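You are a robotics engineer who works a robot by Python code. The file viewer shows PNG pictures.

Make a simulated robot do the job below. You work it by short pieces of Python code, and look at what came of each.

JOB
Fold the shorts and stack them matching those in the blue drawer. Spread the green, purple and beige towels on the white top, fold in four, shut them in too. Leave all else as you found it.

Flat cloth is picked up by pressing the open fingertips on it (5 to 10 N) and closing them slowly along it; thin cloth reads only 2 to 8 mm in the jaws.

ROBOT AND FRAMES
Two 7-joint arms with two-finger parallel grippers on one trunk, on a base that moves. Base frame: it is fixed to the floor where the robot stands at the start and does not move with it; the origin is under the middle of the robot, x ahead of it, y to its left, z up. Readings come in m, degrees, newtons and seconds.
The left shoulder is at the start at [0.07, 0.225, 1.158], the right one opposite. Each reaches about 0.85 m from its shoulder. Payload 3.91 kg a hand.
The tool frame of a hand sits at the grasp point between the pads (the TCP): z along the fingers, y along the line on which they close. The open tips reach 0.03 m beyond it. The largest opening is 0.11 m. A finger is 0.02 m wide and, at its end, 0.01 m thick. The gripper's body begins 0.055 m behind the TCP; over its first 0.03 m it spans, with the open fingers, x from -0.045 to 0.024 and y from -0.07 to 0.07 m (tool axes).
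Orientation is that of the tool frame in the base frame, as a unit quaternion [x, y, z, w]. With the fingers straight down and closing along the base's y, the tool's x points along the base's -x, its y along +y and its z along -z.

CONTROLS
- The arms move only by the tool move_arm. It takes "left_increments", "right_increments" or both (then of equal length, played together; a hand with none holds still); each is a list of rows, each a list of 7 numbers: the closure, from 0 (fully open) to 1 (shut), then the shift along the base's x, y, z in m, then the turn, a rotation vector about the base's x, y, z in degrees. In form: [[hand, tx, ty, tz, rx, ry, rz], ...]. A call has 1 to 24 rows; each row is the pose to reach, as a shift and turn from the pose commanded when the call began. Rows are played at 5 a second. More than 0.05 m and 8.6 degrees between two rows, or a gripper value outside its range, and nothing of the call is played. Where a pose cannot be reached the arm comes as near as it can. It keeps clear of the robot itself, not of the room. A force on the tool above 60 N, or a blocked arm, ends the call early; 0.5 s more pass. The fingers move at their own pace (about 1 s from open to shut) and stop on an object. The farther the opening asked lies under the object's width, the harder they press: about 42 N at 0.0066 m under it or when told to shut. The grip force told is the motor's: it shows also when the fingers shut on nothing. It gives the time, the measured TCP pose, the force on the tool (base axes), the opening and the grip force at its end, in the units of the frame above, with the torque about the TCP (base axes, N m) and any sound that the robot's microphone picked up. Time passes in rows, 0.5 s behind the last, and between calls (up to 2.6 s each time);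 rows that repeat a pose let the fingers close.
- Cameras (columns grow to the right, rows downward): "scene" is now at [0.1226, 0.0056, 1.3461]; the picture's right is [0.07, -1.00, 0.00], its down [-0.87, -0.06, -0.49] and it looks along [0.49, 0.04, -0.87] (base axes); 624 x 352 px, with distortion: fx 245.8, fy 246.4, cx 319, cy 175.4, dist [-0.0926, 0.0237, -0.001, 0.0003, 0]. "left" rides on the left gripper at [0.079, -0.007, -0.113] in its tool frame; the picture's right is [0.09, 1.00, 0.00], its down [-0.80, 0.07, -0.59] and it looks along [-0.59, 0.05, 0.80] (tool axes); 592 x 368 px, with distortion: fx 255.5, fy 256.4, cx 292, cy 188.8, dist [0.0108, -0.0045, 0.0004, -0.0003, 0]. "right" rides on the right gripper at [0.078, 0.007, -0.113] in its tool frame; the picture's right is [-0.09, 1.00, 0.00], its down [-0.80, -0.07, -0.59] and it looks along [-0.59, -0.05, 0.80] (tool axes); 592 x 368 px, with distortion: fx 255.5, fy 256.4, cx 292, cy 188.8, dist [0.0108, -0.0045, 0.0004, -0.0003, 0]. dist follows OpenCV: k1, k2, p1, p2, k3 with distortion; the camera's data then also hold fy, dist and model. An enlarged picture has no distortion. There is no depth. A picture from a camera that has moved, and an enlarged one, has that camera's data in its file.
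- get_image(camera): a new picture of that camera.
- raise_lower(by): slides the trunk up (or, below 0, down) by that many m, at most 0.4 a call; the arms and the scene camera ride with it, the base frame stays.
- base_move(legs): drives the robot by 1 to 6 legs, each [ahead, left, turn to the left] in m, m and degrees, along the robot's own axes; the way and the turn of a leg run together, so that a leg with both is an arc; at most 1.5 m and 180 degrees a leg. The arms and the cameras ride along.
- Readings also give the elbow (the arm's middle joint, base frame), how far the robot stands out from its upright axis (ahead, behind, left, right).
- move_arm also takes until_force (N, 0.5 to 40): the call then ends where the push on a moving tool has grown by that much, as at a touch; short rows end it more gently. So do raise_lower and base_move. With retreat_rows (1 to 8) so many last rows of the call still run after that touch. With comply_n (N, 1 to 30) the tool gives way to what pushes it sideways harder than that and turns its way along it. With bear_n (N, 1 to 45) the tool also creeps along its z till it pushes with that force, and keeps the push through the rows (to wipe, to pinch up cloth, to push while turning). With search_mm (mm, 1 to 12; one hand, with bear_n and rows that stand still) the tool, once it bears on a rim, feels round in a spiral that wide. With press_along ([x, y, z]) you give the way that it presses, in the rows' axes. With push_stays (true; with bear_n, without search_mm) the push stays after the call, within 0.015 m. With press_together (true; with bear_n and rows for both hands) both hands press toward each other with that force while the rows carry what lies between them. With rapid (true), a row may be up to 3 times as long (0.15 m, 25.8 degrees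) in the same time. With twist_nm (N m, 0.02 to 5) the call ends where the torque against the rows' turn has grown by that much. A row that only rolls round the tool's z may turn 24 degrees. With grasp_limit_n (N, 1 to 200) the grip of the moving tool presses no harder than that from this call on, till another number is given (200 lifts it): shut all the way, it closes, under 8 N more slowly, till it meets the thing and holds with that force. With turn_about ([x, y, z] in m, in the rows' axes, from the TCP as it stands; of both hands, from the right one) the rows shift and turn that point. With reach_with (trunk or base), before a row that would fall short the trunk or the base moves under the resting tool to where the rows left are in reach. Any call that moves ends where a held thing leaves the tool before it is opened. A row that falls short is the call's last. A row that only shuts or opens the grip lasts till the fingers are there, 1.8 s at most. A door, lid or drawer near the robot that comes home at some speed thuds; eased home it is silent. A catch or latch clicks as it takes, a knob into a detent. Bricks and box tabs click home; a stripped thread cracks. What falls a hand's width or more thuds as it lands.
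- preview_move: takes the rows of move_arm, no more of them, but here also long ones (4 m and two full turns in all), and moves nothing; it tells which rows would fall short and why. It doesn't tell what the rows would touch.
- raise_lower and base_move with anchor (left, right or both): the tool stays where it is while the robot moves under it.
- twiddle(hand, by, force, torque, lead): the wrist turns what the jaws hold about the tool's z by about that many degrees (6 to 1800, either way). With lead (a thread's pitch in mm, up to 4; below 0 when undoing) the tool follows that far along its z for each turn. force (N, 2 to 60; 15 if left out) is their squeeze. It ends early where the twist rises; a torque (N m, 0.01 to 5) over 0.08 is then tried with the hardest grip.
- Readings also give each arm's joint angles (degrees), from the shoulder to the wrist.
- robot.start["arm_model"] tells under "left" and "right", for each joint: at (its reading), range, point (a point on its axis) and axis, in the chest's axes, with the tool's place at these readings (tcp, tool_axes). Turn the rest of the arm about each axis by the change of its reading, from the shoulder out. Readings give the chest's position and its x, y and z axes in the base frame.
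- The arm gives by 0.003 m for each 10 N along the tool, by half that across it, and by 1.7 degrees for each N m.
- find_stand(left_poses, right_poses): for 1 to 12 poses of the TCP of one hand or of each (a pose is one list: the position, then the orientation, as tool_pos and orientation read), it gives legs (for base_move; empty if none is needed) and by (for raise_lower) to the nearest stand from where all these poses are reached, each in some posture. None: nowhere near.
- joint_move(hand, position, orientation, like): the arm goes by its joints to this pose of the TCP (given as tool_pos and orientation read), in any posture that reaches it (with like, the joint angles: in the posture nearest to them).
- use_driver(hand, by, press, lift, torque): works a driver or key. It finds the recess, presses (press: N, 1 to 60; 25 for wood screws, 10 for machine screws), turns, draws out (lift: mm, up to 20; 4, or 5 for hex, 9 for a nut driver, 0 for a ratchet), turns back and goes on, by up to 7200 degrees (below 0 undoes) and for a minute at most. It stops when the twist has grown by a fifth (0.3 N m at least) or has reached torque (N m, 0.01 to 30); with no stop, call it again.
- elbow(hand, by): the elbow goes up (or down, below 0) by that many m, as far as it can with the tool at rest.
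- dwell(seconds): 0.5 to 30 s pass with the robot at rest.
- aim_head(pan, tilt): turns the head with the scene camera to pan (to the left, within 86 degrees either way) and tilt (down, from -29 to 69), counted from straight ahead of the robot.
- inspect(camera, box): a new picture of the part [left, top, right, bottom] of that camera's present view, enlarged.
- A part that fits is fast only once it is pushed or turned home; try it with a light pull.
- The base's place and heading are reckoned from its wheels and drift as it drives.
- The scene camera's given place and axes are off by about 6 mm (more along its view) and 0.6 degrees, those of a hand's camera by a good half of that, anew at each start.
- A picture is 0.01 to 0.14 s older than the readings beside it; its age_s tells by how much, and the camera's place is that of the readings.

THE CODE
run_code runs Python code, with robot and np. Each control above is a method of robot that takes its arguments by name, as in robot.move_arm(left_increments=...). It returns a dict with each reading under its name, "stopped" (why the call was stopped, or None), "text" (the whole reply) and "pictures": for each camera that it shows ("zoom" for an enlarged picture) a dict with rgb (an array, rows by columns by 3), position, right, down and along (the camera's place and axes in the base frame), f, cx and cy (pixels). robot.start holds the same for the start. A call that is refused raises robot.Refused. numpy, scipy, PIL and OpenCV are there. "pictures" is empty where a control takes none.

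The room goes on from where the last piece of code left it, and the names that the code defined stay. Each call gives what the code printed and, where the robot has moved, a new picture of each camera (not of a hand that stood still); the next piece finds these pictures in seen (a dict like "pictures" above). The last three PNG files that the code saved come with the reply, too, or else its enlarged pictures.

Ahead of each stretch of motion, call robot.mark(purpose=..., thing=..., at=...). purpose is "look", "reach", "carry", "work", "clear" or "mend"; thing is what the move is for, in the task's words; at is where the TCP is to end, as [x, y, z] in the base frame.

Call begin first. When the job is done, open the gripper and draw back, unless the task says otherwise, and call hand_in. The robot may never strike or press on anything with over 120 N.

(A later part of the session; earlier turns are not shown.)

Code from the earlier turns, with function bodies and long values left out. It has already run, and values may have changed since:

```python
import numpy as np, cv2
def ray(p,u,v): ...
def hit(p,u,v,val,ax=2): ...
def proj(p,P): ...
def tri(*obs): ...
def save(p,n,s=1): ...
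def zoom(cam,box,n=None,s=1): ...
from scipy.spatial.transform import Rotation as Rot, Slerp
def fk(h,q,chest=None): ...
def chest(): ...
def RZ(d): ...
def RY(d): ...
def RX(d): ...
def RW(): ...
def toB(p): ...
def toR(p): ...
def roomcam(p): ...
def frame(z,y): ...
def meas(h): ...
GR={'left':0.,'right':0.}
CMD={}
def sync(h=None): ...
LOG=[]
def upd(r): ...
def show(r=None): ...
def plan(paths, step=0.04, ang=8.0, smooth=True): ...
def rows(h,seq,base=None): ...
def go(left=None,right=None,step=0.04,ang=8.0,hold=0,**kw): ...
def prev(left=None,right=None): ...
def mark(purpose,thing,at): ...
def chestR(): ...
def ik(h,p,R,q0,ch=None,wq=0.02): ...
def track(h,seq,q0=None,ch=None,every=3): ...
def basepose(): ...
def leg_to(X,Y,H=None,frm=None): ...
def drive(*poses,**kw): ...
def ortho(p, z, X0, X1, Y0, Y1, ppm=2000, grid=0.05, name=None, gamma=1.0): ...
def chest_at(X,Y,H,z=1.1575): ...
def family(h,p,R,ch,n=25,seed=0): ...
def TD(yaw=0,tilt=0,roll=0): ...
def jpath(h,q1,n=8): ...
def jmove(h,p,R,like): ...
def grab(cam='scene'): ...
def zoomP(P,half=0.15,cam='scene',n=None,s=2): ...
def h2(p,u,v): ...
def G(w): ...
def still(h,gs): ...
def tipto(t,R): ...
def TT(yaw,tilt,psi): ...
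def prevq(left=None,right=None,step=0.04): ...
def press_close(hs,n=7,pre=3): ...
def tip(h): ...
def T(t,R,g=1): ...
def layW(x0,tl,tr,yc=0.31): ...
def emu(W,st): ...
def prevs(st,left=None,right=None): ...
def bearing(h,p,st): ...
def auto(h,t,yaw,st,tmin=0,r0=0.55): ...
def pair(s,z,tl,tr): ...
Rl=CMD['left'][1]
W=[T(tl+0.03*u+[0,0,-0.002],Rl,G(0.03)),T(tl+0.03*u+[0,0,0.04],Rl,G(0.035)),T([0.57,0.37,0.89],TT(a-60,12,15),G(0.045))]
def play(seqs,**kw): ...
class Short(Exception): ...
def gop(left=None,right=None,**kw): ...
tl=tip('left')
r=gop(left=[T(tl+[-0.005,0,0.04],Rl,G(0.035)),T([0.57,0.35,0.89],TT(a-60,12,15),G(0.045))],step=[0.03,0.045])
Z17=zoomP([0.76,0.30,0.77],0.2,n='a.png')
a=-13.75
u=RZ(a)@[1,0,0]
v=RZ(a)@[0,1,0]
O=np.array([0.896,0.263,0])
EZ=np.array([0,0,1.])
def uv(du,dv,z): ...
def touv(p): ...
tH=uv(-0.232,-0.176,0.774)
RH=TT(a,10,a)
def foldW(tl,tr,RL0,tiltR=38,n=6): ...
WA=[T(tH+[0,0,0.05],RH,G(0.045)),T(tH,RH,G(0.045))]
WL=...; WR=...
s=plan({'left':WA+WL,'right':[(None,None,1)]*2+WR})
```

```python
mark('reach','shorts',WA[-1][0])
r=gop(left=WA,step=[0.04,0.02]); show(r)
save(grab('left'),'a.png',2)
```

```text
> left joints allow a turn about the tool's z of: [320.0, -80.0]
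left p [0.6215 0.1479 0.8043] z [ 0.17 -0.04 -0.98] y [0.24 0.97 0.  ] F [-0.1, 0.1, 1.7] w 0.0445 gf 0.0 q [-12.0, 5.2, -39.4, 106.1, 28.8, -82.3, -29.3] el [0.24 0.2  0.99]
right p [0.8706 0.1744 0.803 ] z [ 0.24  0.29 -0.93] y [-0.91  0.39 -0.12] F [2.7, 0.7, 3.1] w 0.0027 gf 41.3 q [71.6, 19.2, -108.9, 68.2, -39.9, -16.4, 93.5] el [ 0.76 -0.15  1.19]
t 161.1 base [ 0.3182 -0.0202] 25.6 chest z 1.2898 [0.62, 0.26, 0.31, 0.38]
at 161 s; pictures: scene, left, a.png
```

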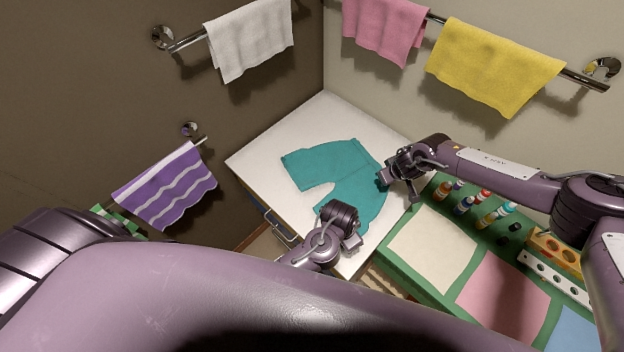

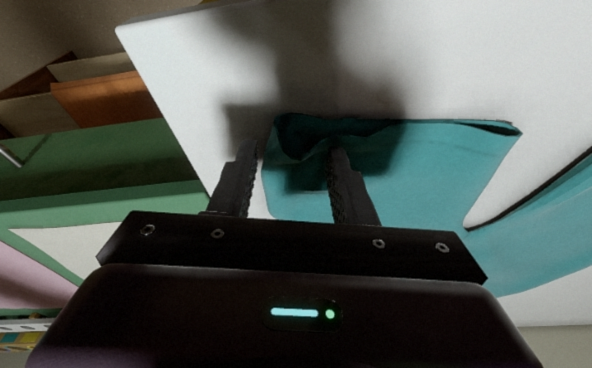

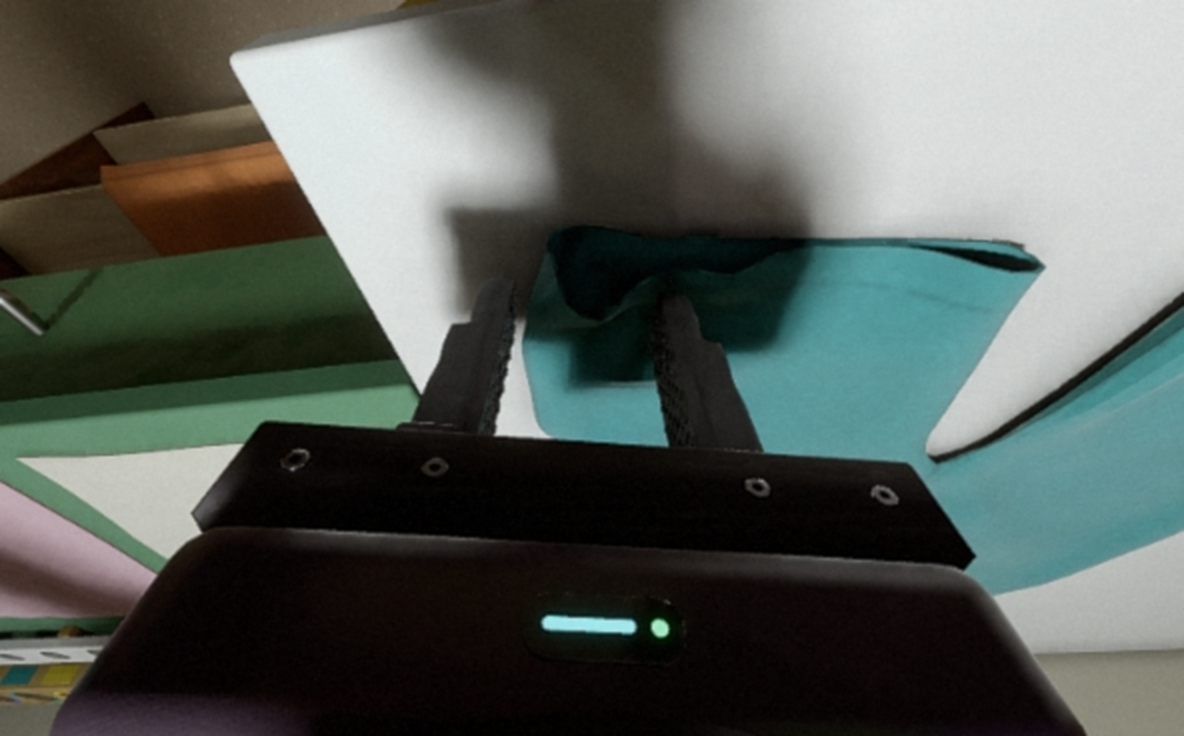

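```python
r=press_close(['left'],n=6); show(r)
save(grab('left'),'a.png',2)
Z18=zoomP([0.76,0.30,0.77],0.2)
_=ortho(Z18,0.766,0.53,0.99,0.06,0.56,2000,name='b.png')
```

```text
> left joints allow a turn about the tool's z of: [320.0, -70.0]
left p [0.6216 0.1477 0.7977] z [ 0.17 -0.04 -0.99] y [ 0.24  0.97 -0.  ] F [0.3, -0.4, 5.4] w 0.0024 gf 42.0 q [-12.4, 4.4, -38.6, 104.9, 28.2, -81.4, -29.6] el [0.24 0.2  0.99]
right p [0.8704 0.1744 0.8029] z [ 0.24  0.29 -0.93] y [-0.91  0.39 -0.12] F [2.9, 0.9, 3.3] w 0.0027 gf 42.0 q [71.5, 19.1, -108.9, 68.2, -39.9, -16.3, 93.4] el [ 0.76 -0.15  1.19]
t 164.0 base [ 0.3182 -0.0202] 25.6 chest z 1.2898 [0.62, 0.26, 0.3, 0.38]
at 164 s; pictures: scene, left, a.png, b.png
```

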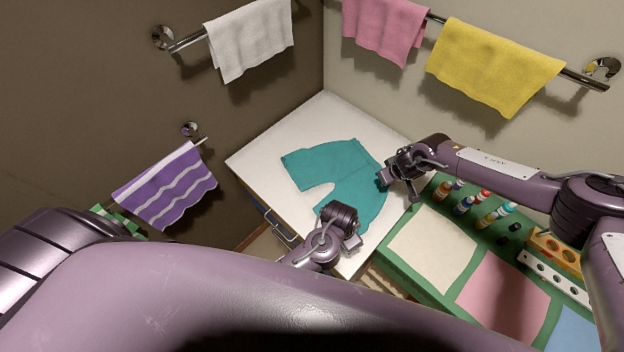

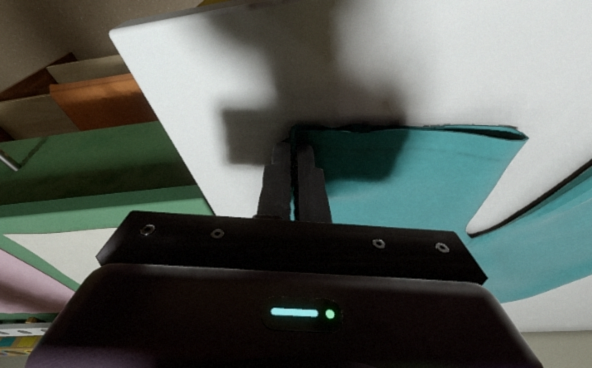

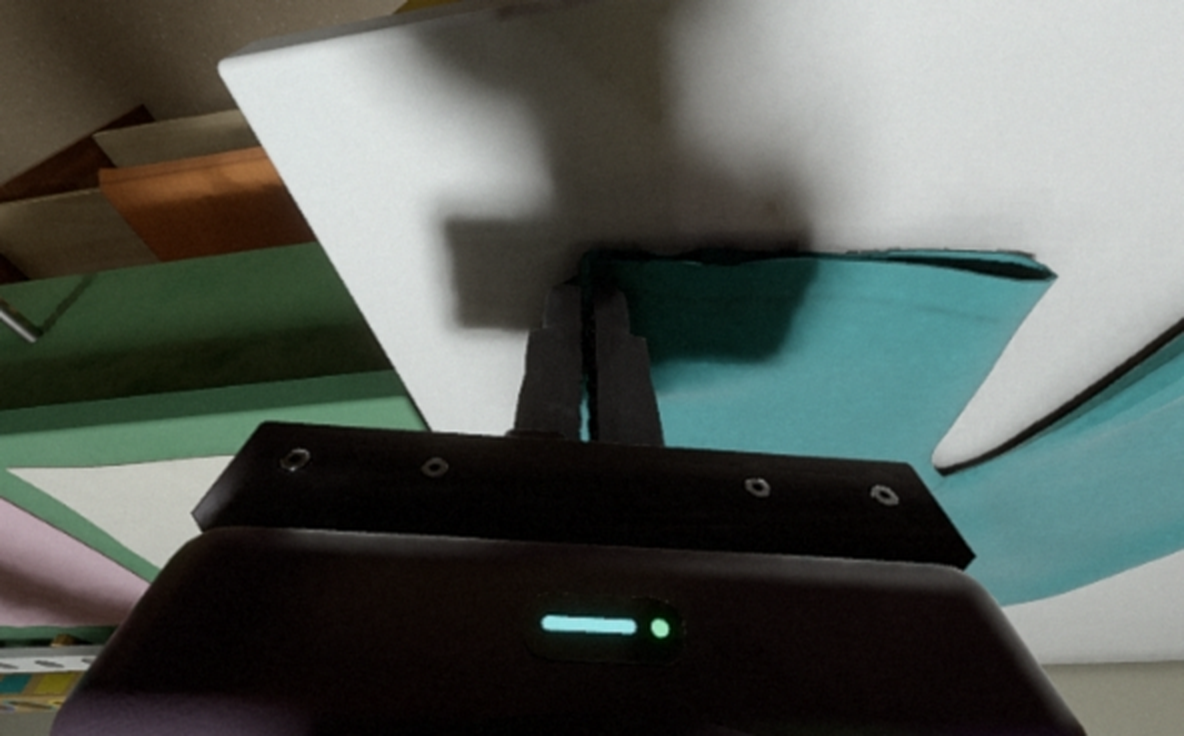

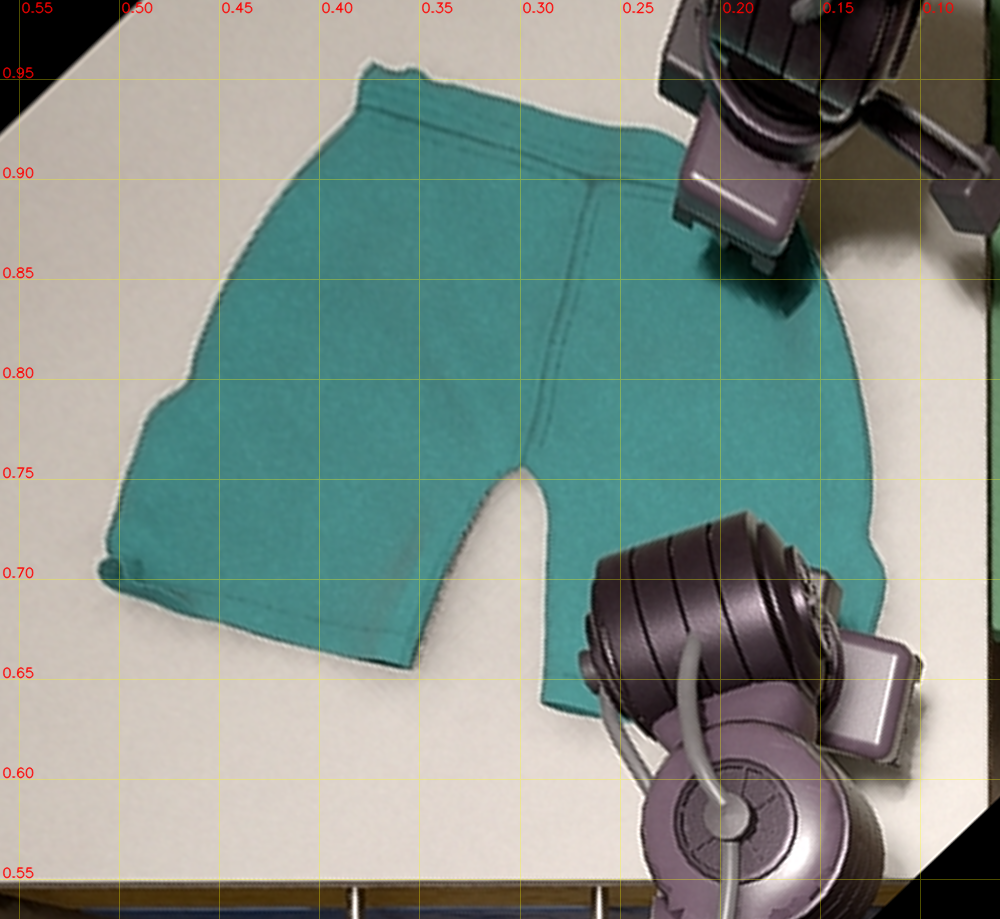

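```python
def foldW(tl,tr,tiltR=38,n=6,tl_mid=3,psi0=0):
    dl=touv(tl); dr=touv(tr); WL=[];WR=[]
    for k in range(1,n+1):
        f=k/n; th=np.pi*f
        zl=0.768+0.93*abs(dl[1])*np.sin(th)+0.016*f; zr=0.774+0.9*abs(dr[1])*np.sin(th)+0.008*f
        WL.append(T(uv(dl[0],dl[1]*np.cos(th)-0.004*f,zl),TT(a,10+tl_mid*np.sin(th),psi0+35*f)))
        WR.append(T(uv(dr[0],dr[1]*np.cos(th),zr),TT(68-88*f,22+(tiltR-22)*min(1,1.5*f),50)))
    return WL,WR
for tm,ps in ((3,0),(0,10),(5,10),(-4,0)):
    WL,WR=foldW(tip('left'),tip('right'),37,6,tm,ps); t=prevq(left=WL,right=WR); print(tm,ps,t[:120])
    if 'every row' in t: break
mark('work','shorts',WL[-1][0])
r=gop(left=WL,right=WR,step=[0.02,0.025,0.025,0.025,0.025,0.018]); show(r)
Z19=zoomP([0.78,0.36,0.77],0.17,n='a.png')
```

```text
3 0 every row is in reach
  > left joints allow a turn about the tool's z of: [270.0, -280.0]
  > right joints allow a turn about the tool's z of: [90.0, -360.0]
left p [0.7044 0.484  0.8116] z [ 0.15  0.1  -0.98] y [0.23 0.96 0.14] F [-0.3, -1.0, 1.8] w 0.0024 gf 42.6 q [73.5, 40.5, -105.8, 69.7, -52.7, -9.8, 80.0] el [0.41 0.47 1.22]
right p [0.9061 0.3304 0.8053] z [ 0.38  0.46 -0.8 ] y [0.22 0.8  0.56] F [3.1, 1.2, 3.1] w 0.0027 gf 41.3 q [56.5, -7.9, -77.2, 25.3, -24.1, -21.0, 141.2] el [ 0.68 -0.03  1.13]
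t 171.6 base [ 0.3182 -0.0202] 25.6 chest z 1.2889 [0.71, 0.26, 0.48, 0.28]
at 172 s; pictures: scene, right, left, a.png
```

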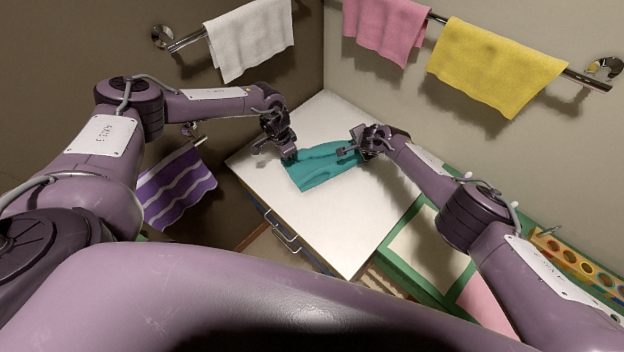

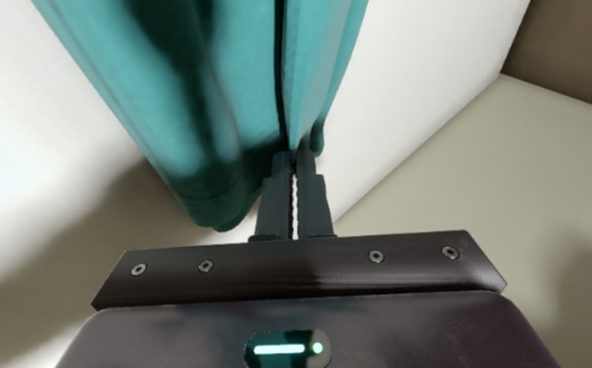

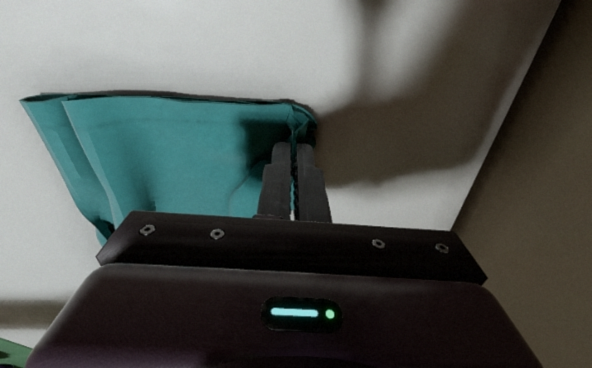

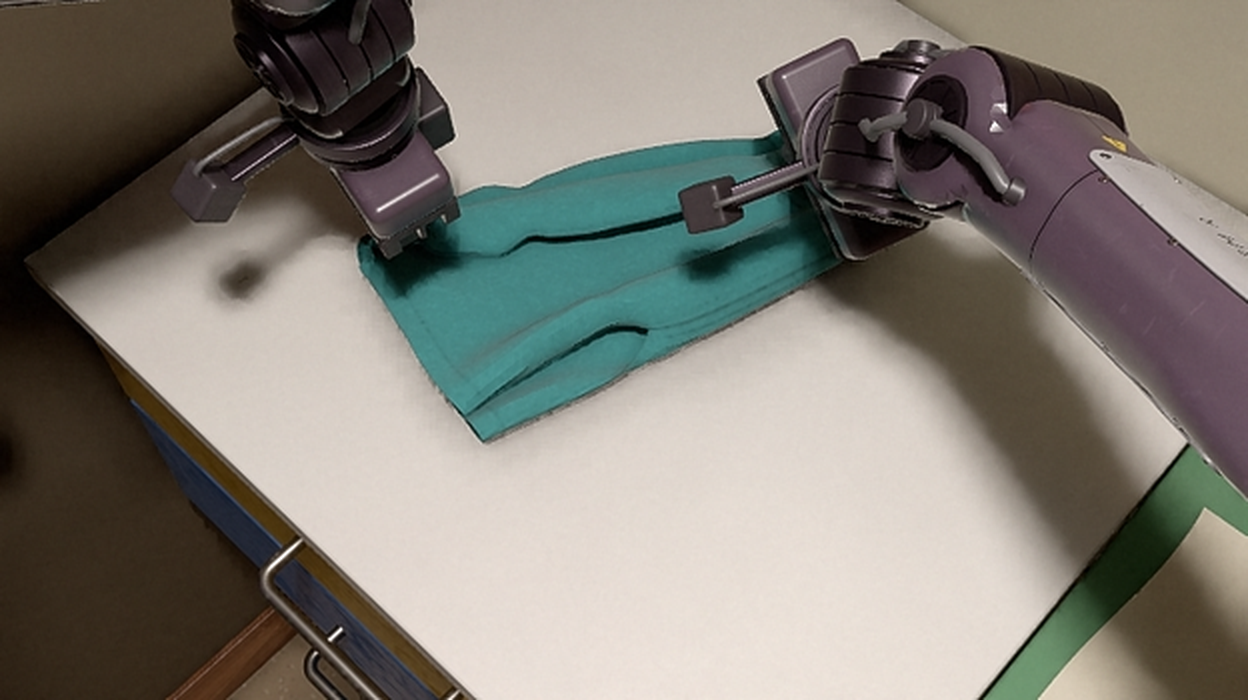

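```python
_=ortho(Z19,0.772,0.60,0.99,0.22,0.56,2600,name='a.png')
ZR19=roomcam(zoom('right',[20,0,380,240],'b.png',2))
ZL19=roomcam(zoom('left',[10,70,340,270],'c.png',2))
```

```text
at 172 s; pictures: a.png, b.png, c.png
```

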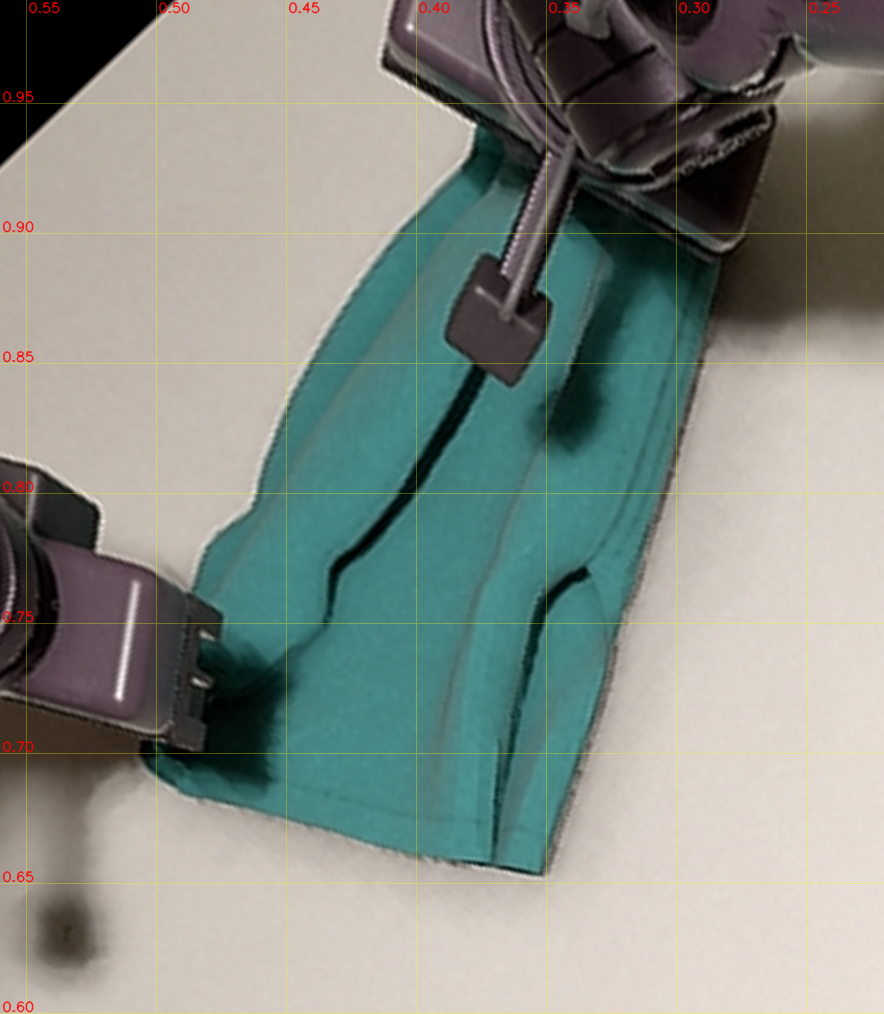

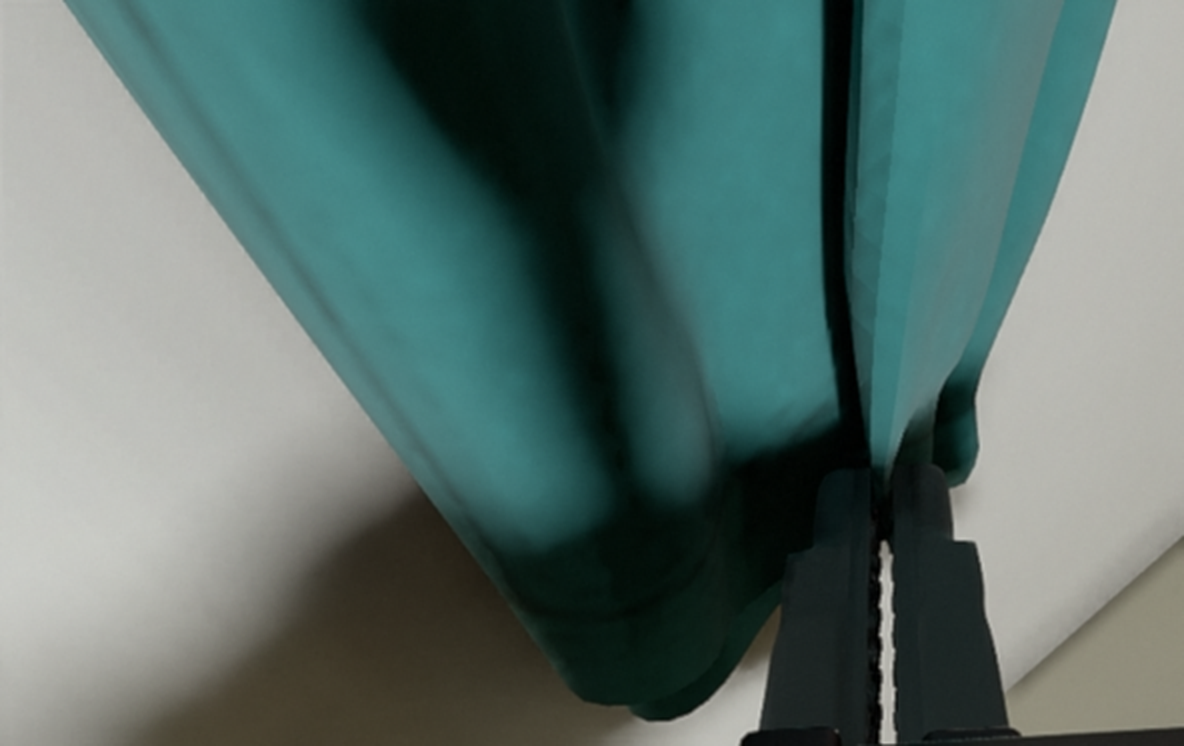

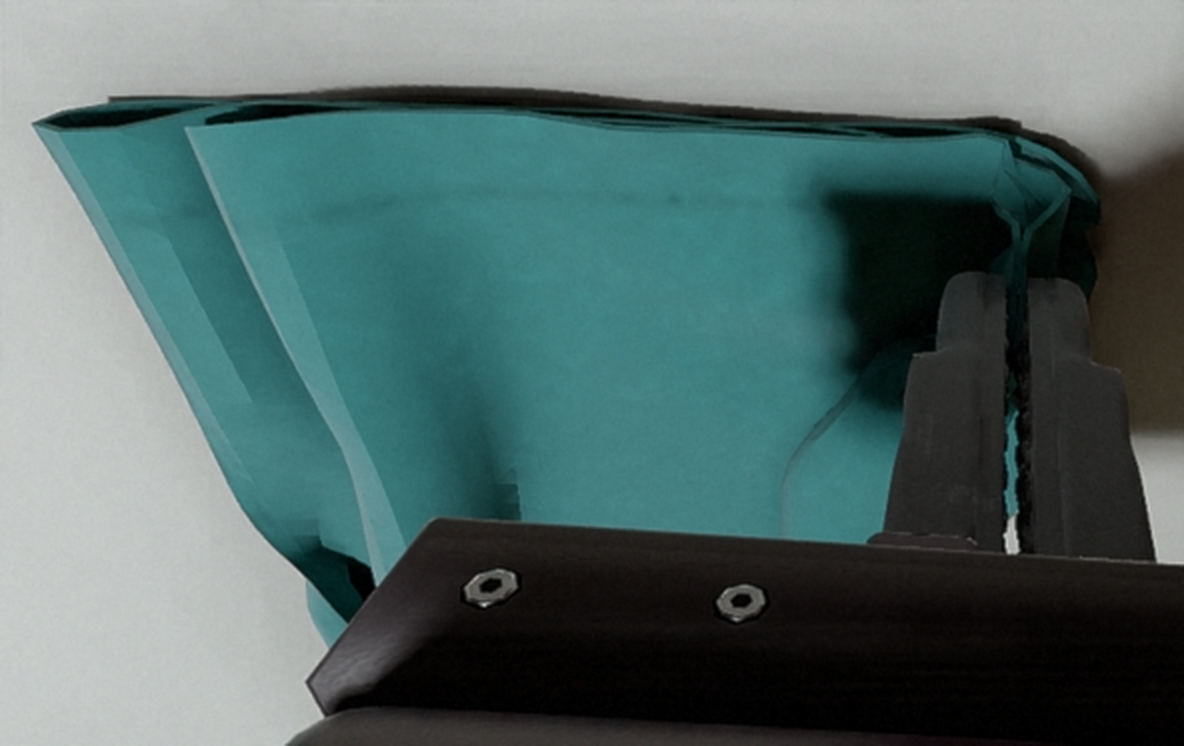

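```python
dl=touv(tip('left')); dr=touv(tip('right')); print(dl,dr)
RLc=CMD['left'][1]; RRc=CMD['right'][1]
WL=[T(uv(dl[0],0.135,0.835),TT(a,5,35)),T(uv(dl[0],0.085,0.885),TT(a,0,35)),T(uv(dl[0],0.13,0.83),TT(a,8,-100)),T(uv(dl[0],0.153,0.780),TT(a,12,-100))]
WR=[T(uv(dr[0]+0.003,0.06,0.805),TT(-20,32,45)),T(uv(dr[0]+0.004,0.035,0.828),TT(-20,28,42)),T(uv(dr[0]+0.005,0.055,0.805),TT(-25,28,42)),T(uv(dr[0]+0.005,0.068,0.781),TT(-25,32,42))]
s=plan({'left':WL,'right':WR}); track('left',s['left'],every=2)
mark('mend','shorts',WL[-1][0])
r=gop(left=WL,right=WR,step=0.02); show(r)
Z19=zoomP([0.78,0.36,0.77],0.17,n='a.png')
_=ortho(Z19,0.772,0.60,0.99,0.22,0.56,2400,name='b.png')
```

```text
(np.float64(-0.23396127598649546), np.float64(0.17330650792177607)) (np.float64(0.0016758503034444575), np.float64(0.08203205279445289))
0 [0.7  0.46 0.84] [  77.   41. -104.   74.  -60.   -8.   83.] err 0.1 0.0 el [0.42 0.48 1.23]
2 [0.69 0.41 0.9 ] [  82.   41. -101.   82.  -72.   -5.   92.] err 0.1 0.0 el [0.42 0.48 1.25]
4 [0.7  0.44 0.87] [  79.   38. -102.   69.  -70.    4.   83.] err 0.2 0.1 el [0.43 0.47 1.24]
6 [0.71 0.47 0.81] [  73.   27. -108.   41.  -65.   20.   69.] err 0.7 0.3 el [0.47 0.43 1.2 ]
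  > left joints allow a turn about the tool's z of: [270.0, -130.0]
  > right joints allow a turn about the tool's z of: [80.0, -80.0]
left p [0.7064 0.4743 0.8075] z [-0.03 -0.2  -0.98] y [ 0.23  0.95 -0.2 ] F [0.8, 0.0, 3.0] w 0.0024 gf 41.9 q [71.9, 26.8, -104.8, 40.3, -66.2, 17.2, 67.0] el [0.47 0.43 1.2 ]
right p [0.9071 0.3192 0.8055] z [ 0.39  0.35 -0.85] y [0.32 0.81 0.48] F [2.0, 1.5, 4.0] w 0.0027 gf 41.1 q [57.2, -10.7, -72.5, 21.3, -27.6, -27.7, 141.5] el [ 0.67 -0.02  1.14]
t 174.9 base [ 0.3182 -0.0202] 25.6 chest z 1.2895 [0.7, 0.26, 0.41, 0.29]
at 175 s; pictures: scene, right, left, a.png, b.png
```

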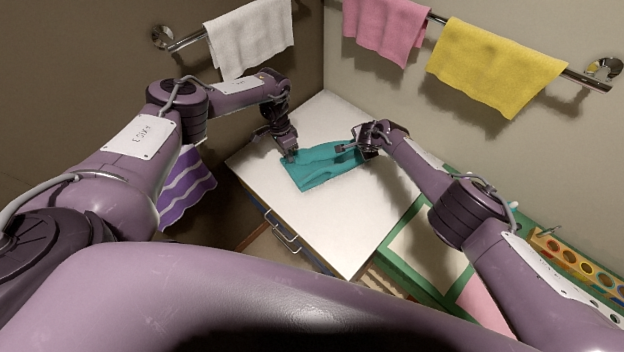

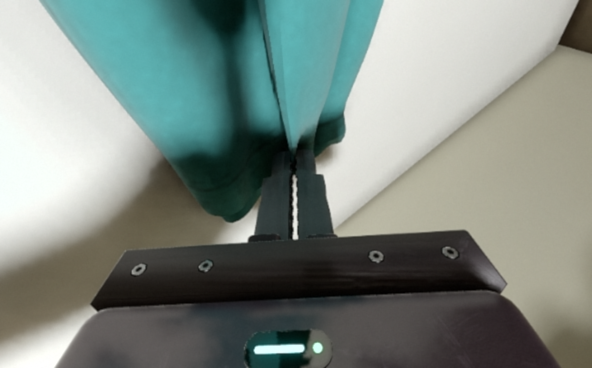

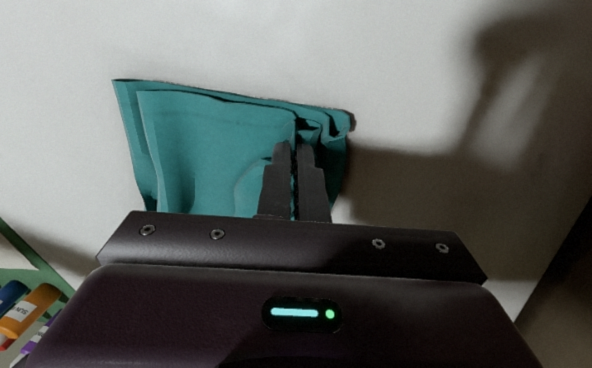

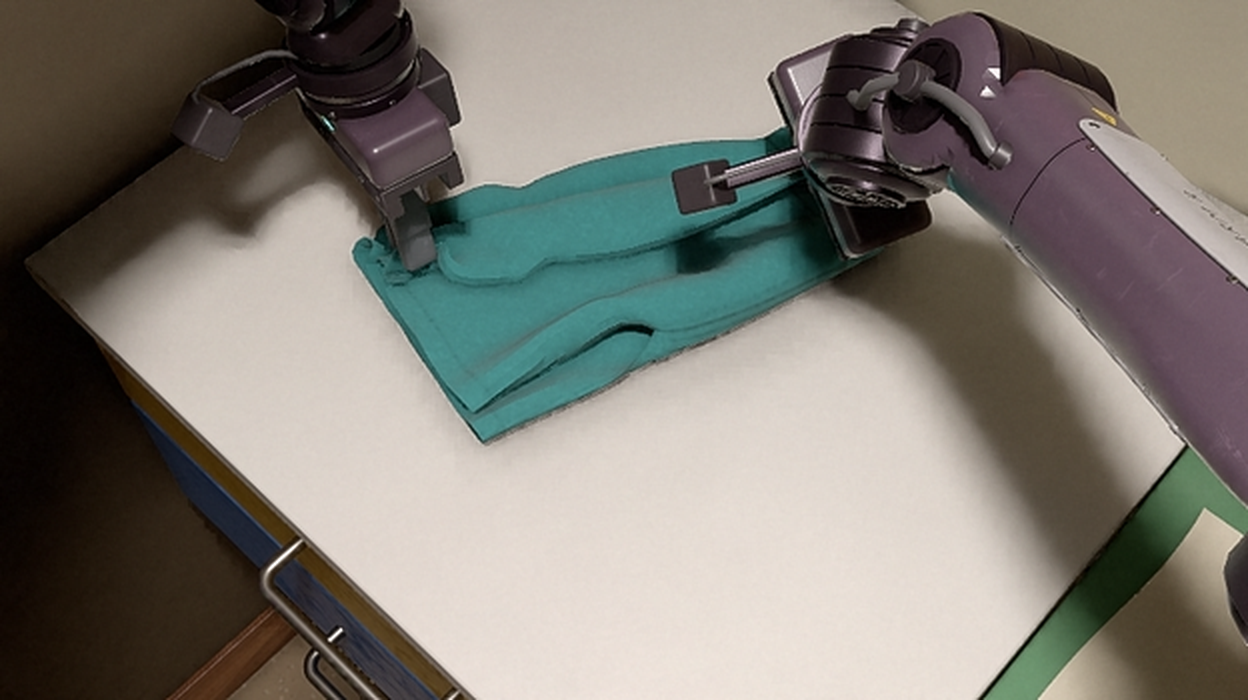

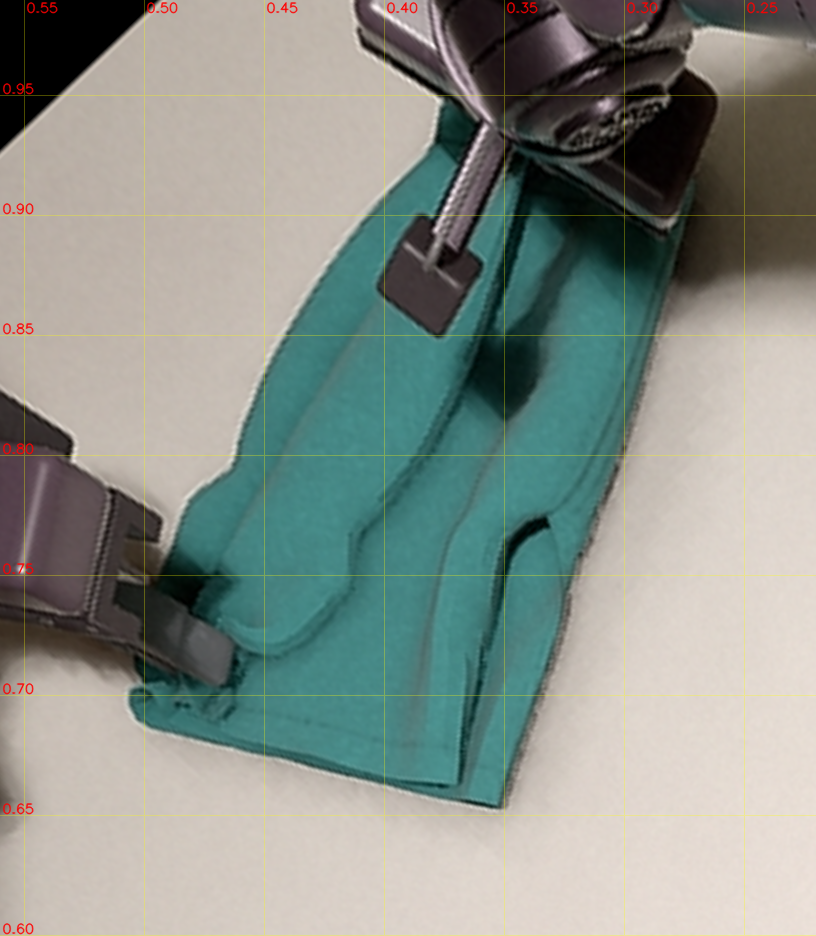

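```python
WL=[T(uv(dl[0],0.176,0.779),TT(a,8,-100))]
WR=[T(uv(dr[0]+0.005,0.086,0.779),TT(-25,38,47))]
mark('mend','shorts',WL[-1][0])
r=gop(left=WL,right=WR,step=0.012)
r=go(left=[(None,None,G(0.025))],right=[(None,None,G(0.025))])
WL=[T(uv(dl[0],0.202,0.775),TT(a,4,-100),G(0.025)),T(uv(dl[0],0.195,0.83),TT(a,4,35),G(0.03)),T([0.66,0.44,0.87],TT(-40,10,35),G(0.05))]
WR=[T(uv(dr[0]+0.012,0.112,0.776),TT(-25,44,49),G(0.025)),T(uv(dr[0]+0.005,0.10,0.83),TT(-20,40,47),G(0.03)),T([0.80,0.13,0.87],TT(10,25,40),G(0.05))]
mark('clear','shorts',WR[-1][0])
r=gop(left=WL,right=WR,step=[0.012,0.03,0.04]); show(r)
Z20=zoomP([0.80,0.38,0.77],0.16,n='a.png')
_=ortho(Z20,0.772,0.60,0.99,0.22,0.56,2400,name='b.png')
```

```text
Traceback (most recent call last):
  File "code66", line 10, in <module>
    r=gop(left=WL,right=WR,step=[0.012,0.03,0.04]); show(r)
  File "code59", line 20, in gop
    if 'every row' not in t: raise Short(t)
                             ^^^^^^^^^^^^^^
Short: right hand would fall short: row 1 (row 1: the arm would meet the robot's body; short by 0.017 m and 4.0 degrees; another posture of the arm reaches the last pose; with reach_with the robot looks for a place from which the rows are in reach)
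at 178 s; pictures: scene, right, left
```

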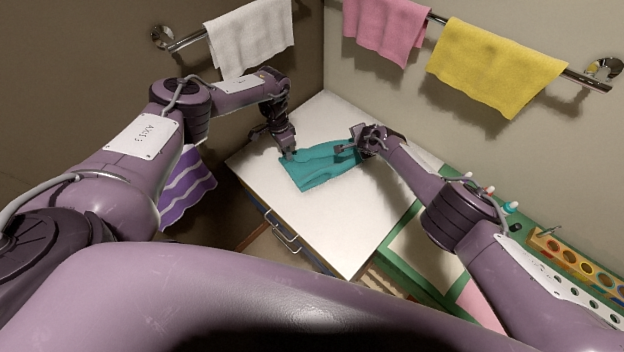

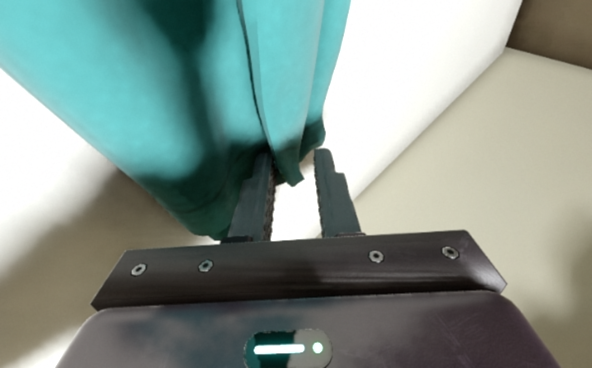

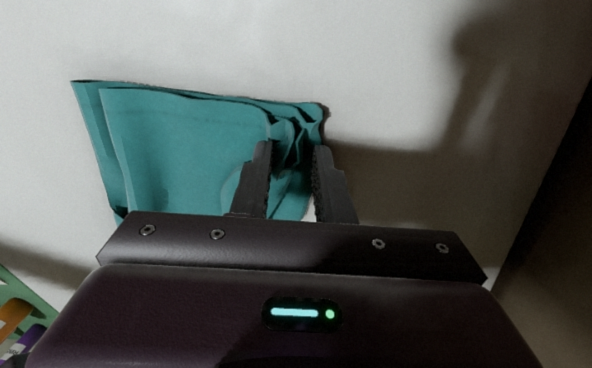

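```python
tr=tip('right'); RRc=CMD['right'][1]
WR=[T(tr-RRc[:,2]*0.02+[0,0,0.008],RRc,G(0.025)),T(tr-RRc[:,2]*0.06+[0,0,0.025],RRc,G(0.03)),T([0.80,0.13,0.87],TT(10,25,40),G(0.05))]
r=gop(left=WL,right=WR,step=[0.012,0.03,0.04]); show(r)
Z20=zoomP([0.80,0.38,0.77],0.16,n='a.png')
_=ortho(Z20,0.772,0.60,0.99,0.22,0.56,2400,name='b.png')
```

```text
> left joints allow a turn about the tool's z of: [250.0, -110.0]
  > right joints allow a turn about the tool's z of: [190.0, -360.0]
left p [0.6537 0.4366 0.8986] z [ 0.15  0.1  -0.98] y [0.63 0.76 0.17] F [0.0, -0.2, 0.4] w 0.05 gf 0.1 q [84.8, 53.1, -107.4, 97.8, -62.4, -14.1, 67.4] el [0.36 0.5  1.26]
right p [0.7887 0.1217 0.8975] z [ 0.32  0.27 -0.91] y [-0.21  0.95  0.21] F [2.6, -0.8, 3.0] w 0.0497 gf 0.2 q [51.0, 35.2, -71.2, 103.1, -67.0, -48.1, 152.6] el [ 0.73 -0.25  1.13]
t 180.9 base [ 0.3182 -0.0202] 25.6 chest z 1.2889 [0.55, 0.26, 0.53, 0.46]
at 181 s; pictures: scene, right, left, a.png, b.png
```

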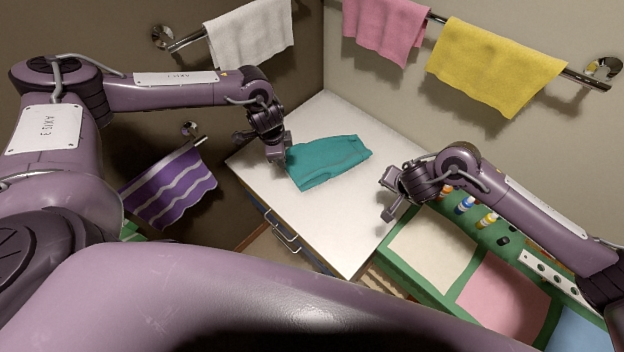

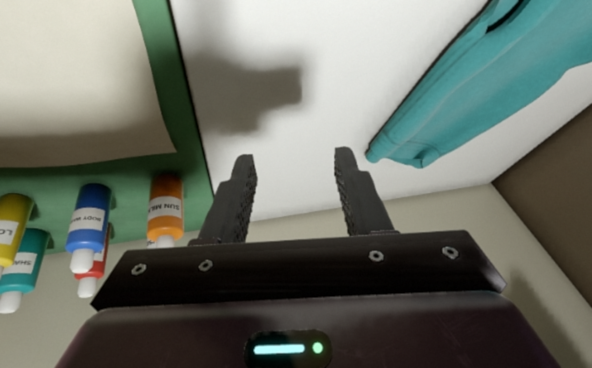

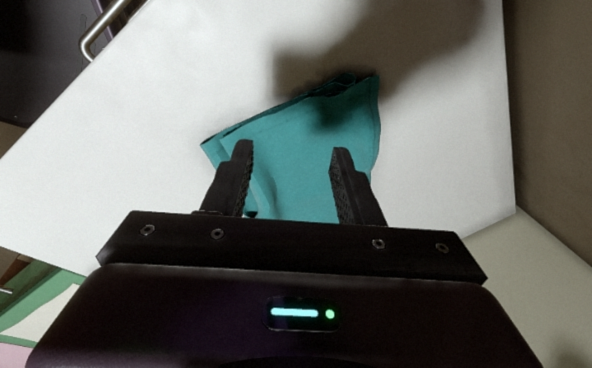

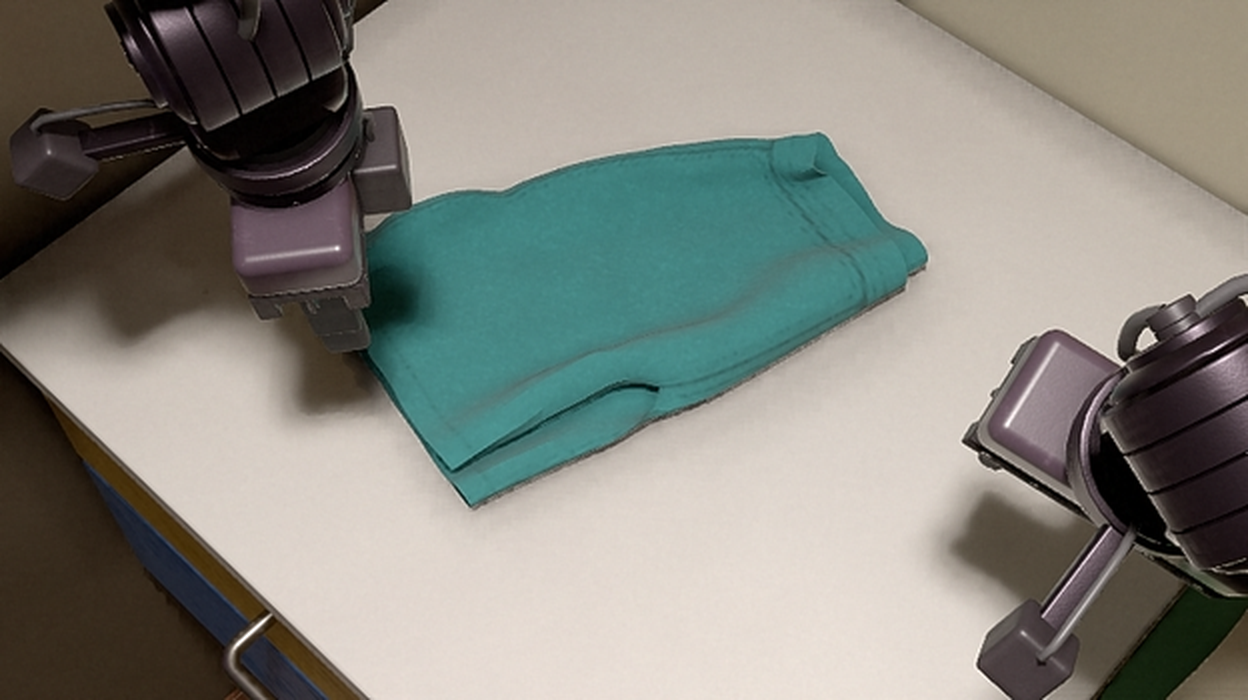

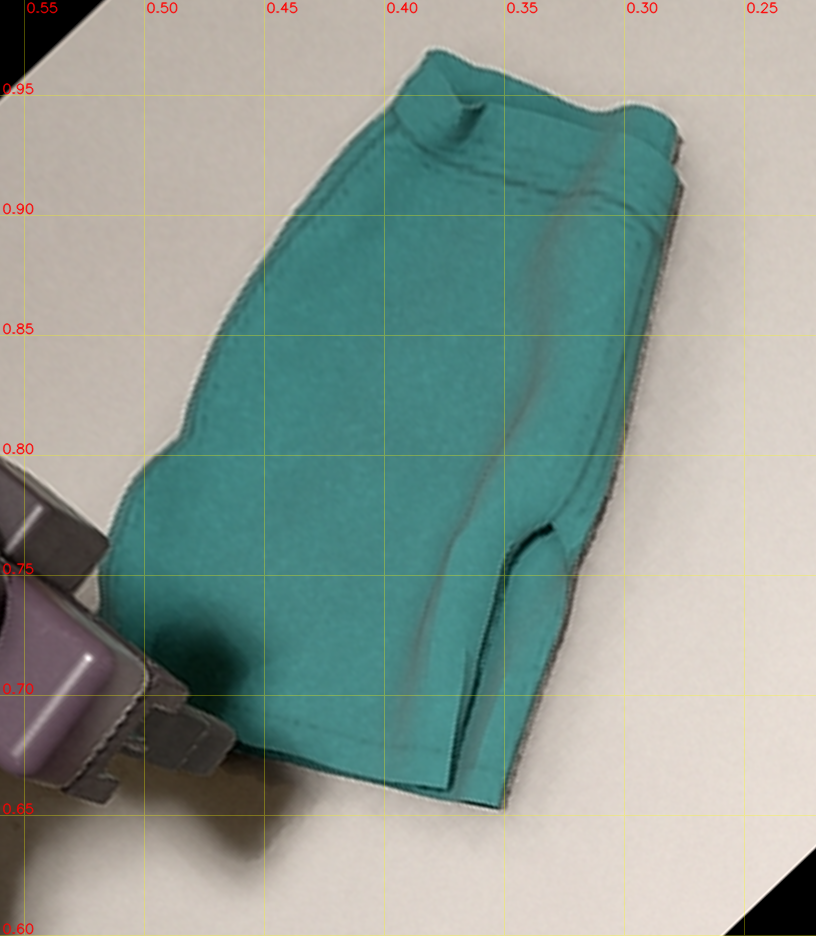

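```python
PL20=grab('left')
for (uu,vv) in [(201,145),(216,136),(290,97),(379,76)]: print(hit(PL20,uu,vv,0.766))
e=np.array([0.673,0.438,0])
RH=TT(a-90,8,a)
tH=e+0.017*u+[0,0,0.777]
WA=[T(tH+[0,0,0.04],RH,G(0.042)),T(tH,RH,G(0.042))]
track('left',plan({'left':WA})['left'])
mark('reach','shorts',WA[-1][0])
r=gop(left=WA,step=[0.04,0.02]); show(r)
save(grab('left'),'a.png',2)
```

```text
[0.6533 0.3504 0.766 ]
[0.6555 0.3689 0.766 ]
[0.6695 0.4505 0.766 ]
[0.7061 0.5297 0.766 ]
0 [0.66 0.44 0.89] [  85.   52. -109.   95.  -61.  -12.   59.] err 0.1 0.1 el [0.37 0.5  1.26]
3 [0.67 0.44 0.87] [  85.   49. -113.   91.  -55.   -8.   33.] err 0.1 0.0 el [0.38 0.5  1.26]
6 [0.68 0.44 0.85] [  85.   45. -117.   85.  -51.   -2.    9.] err 0.1 0.0 el [0.4  0.49 1.26]
8 [0.69 0.43 0.81] [  81.   40. -120.   77.  -45.    1.   -0.] err 0.1 0.0 el [0.42 0.48 1.24]
  > left joints allow a turn about the tool's z of: [180.0, -360.0]
left p [0.685  0.4357 0.8057] z [ 0.14 -0.04 -0.99] y [ 0.96 -0.23  0.14] F [0.8, 0.2, 1.2] w 0.043 gf 0.1 q [81.1, 40.3, -121.0, 77.9, -44.3, 0.4, 0.6] el [0.42 0.48 1.24]
right p [0.7889 0.1217 0.8973] z [ 0.32  0.27 -0.91] y [-0.21  0.96  0.21] F [2.4, -1.4, 3.1] w 0.0497 gf 0.0 q [50.9, 35.2, -71.3, 103.0, -66.8, -48.1, 152.5] el [ 0.73 -0.25  1.13]
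t 184.0 base [ 0.3182 -0.0202] 25.6 chest z 1.2899 [0.58, 0.26, 0.48, 0.46]
at 184 s; pictures: scene, left, a.png
```

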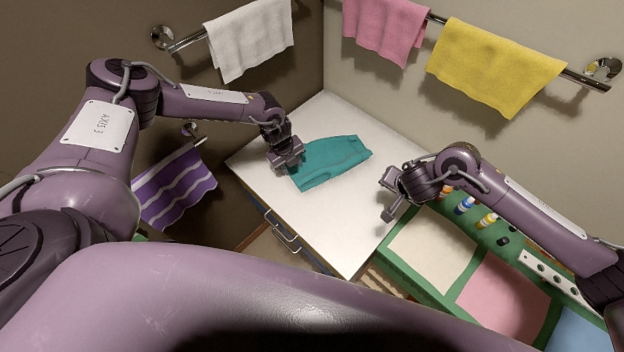

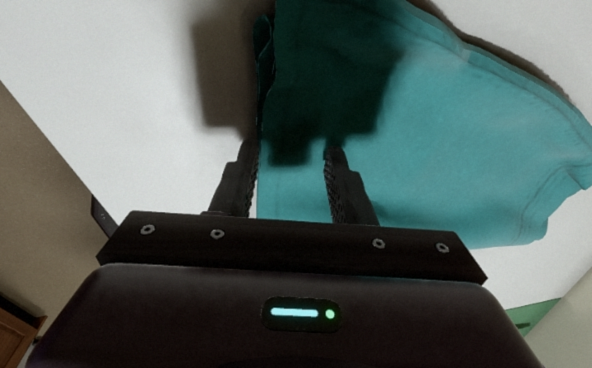

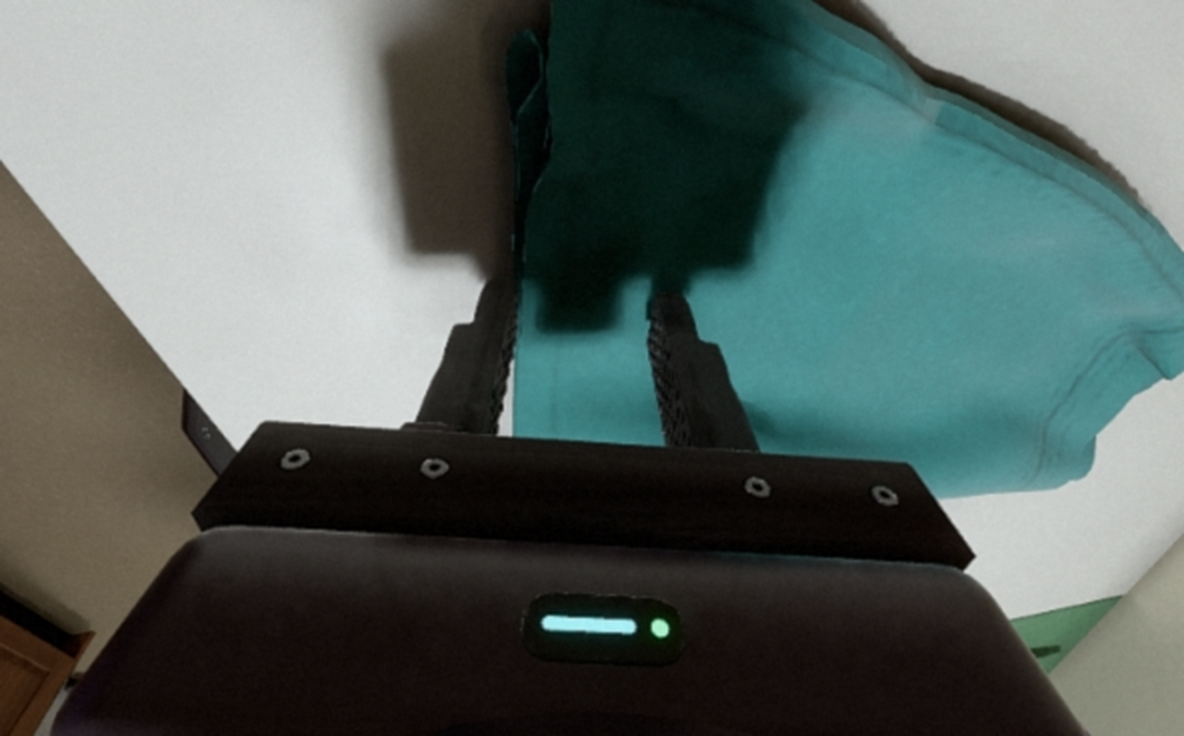

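```python
def press_close(hs,n=7,pre=3,shift=None,slow=2):
    seq={}
    for h in hs:
        p,R=CMD[h]; d=np.zeros(3) if shift is None else np.array(shift[h] if isinstance(shift,dict) else shift)
        gs=[GR[h]]*pre+list(np.linspace(GR[h],1,slow+1)[1:])+[1,1]
        seq[h]=[(p+d,R,g) for g in gs]
    return play(seq,bear_n=n,press_along=[0,0,-1])
r=press_close(['left'],n=8,pre=4,shift=-0.003*u); show(r)
save(grab('left'),'a.png',2)
t0=tip('left'); print(t0)
mark('work','shorts',t0+[0,0,0.06])
r=gop(left=[T(t0-0.02*u+[0,0,0.012],RH),T(t0-0.05*u+[0,0,0.035],RH)],step=0.012); show(r)
save(grab('left'),'b.png',2)
Z21=zoomP([0.76,0.40,0.77],0.16,n='c.png')
```

```text
> left joints allow a turn about the tool's z of: [180.0, -350.0]
left p [0.6847 0.4368 0.7985] z [ 0.15 -0.03 -0.99] y [ 0.96 -0.23  0.15] F [2.1, 1.4, 9.0] w 0.0029 gf 42.3 q [79.9, 40.1, -120.8, 76.9, -43.2, 0.1, 0.0] el [0.42 0.48 1.24]
right p [0.7888 0.1212 0.8977] z [ 0.32  0.27 -0.91] y [-0.21  0.96  0.21] F [1.8, -0.9, 3.3] w 0.0497 gf 0.2 q [50.9, 35.2, -71.3, 103.0, -66.8, -48.1, 152.5] el [ 0.73 -0.25  1.13]
t 187.8 base [ 0.3183 -0.0202] 25.6 chest z 1.2899 [0.58, 0.26, 0.48, 0.46]
[0.6891 0.4358 0.7688]
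  > left joints allow a turn about the tool's z of: [180.0, -190.0]
left p [0.6335 0.4475 0.8299] z [ 0.12 -0.04 -0.99] y [ 0.96 -0.24  0.13] F [1.0, -1.0, 0.0] w 0.0027 gf 41.4 q [84.9, 51.0, -121.6, 89.6, -46.8, -2.7, -1.5] el [0.37 0.5  1.26]
right p [0.7885 0.1216 0.8979] z [ 0.32  0.27 -0.91] y [-0.21  0.95  0.21] F [1.6, -0.4, 2.0] w 0.0497 gf 0.1 q [50.9, 35.3, -71.3, 103.1, -66.9, -48.1, 152.6] el [ 0.73 -0.25  1.13]
t 189.5 base [ 0.3182 -0.0202] 25.6 chest z 1.2899 [0.54, 0.26, 0.53, 0.46]
at 190 s; pictures: scene, left, a.png, b.png, c.png
```

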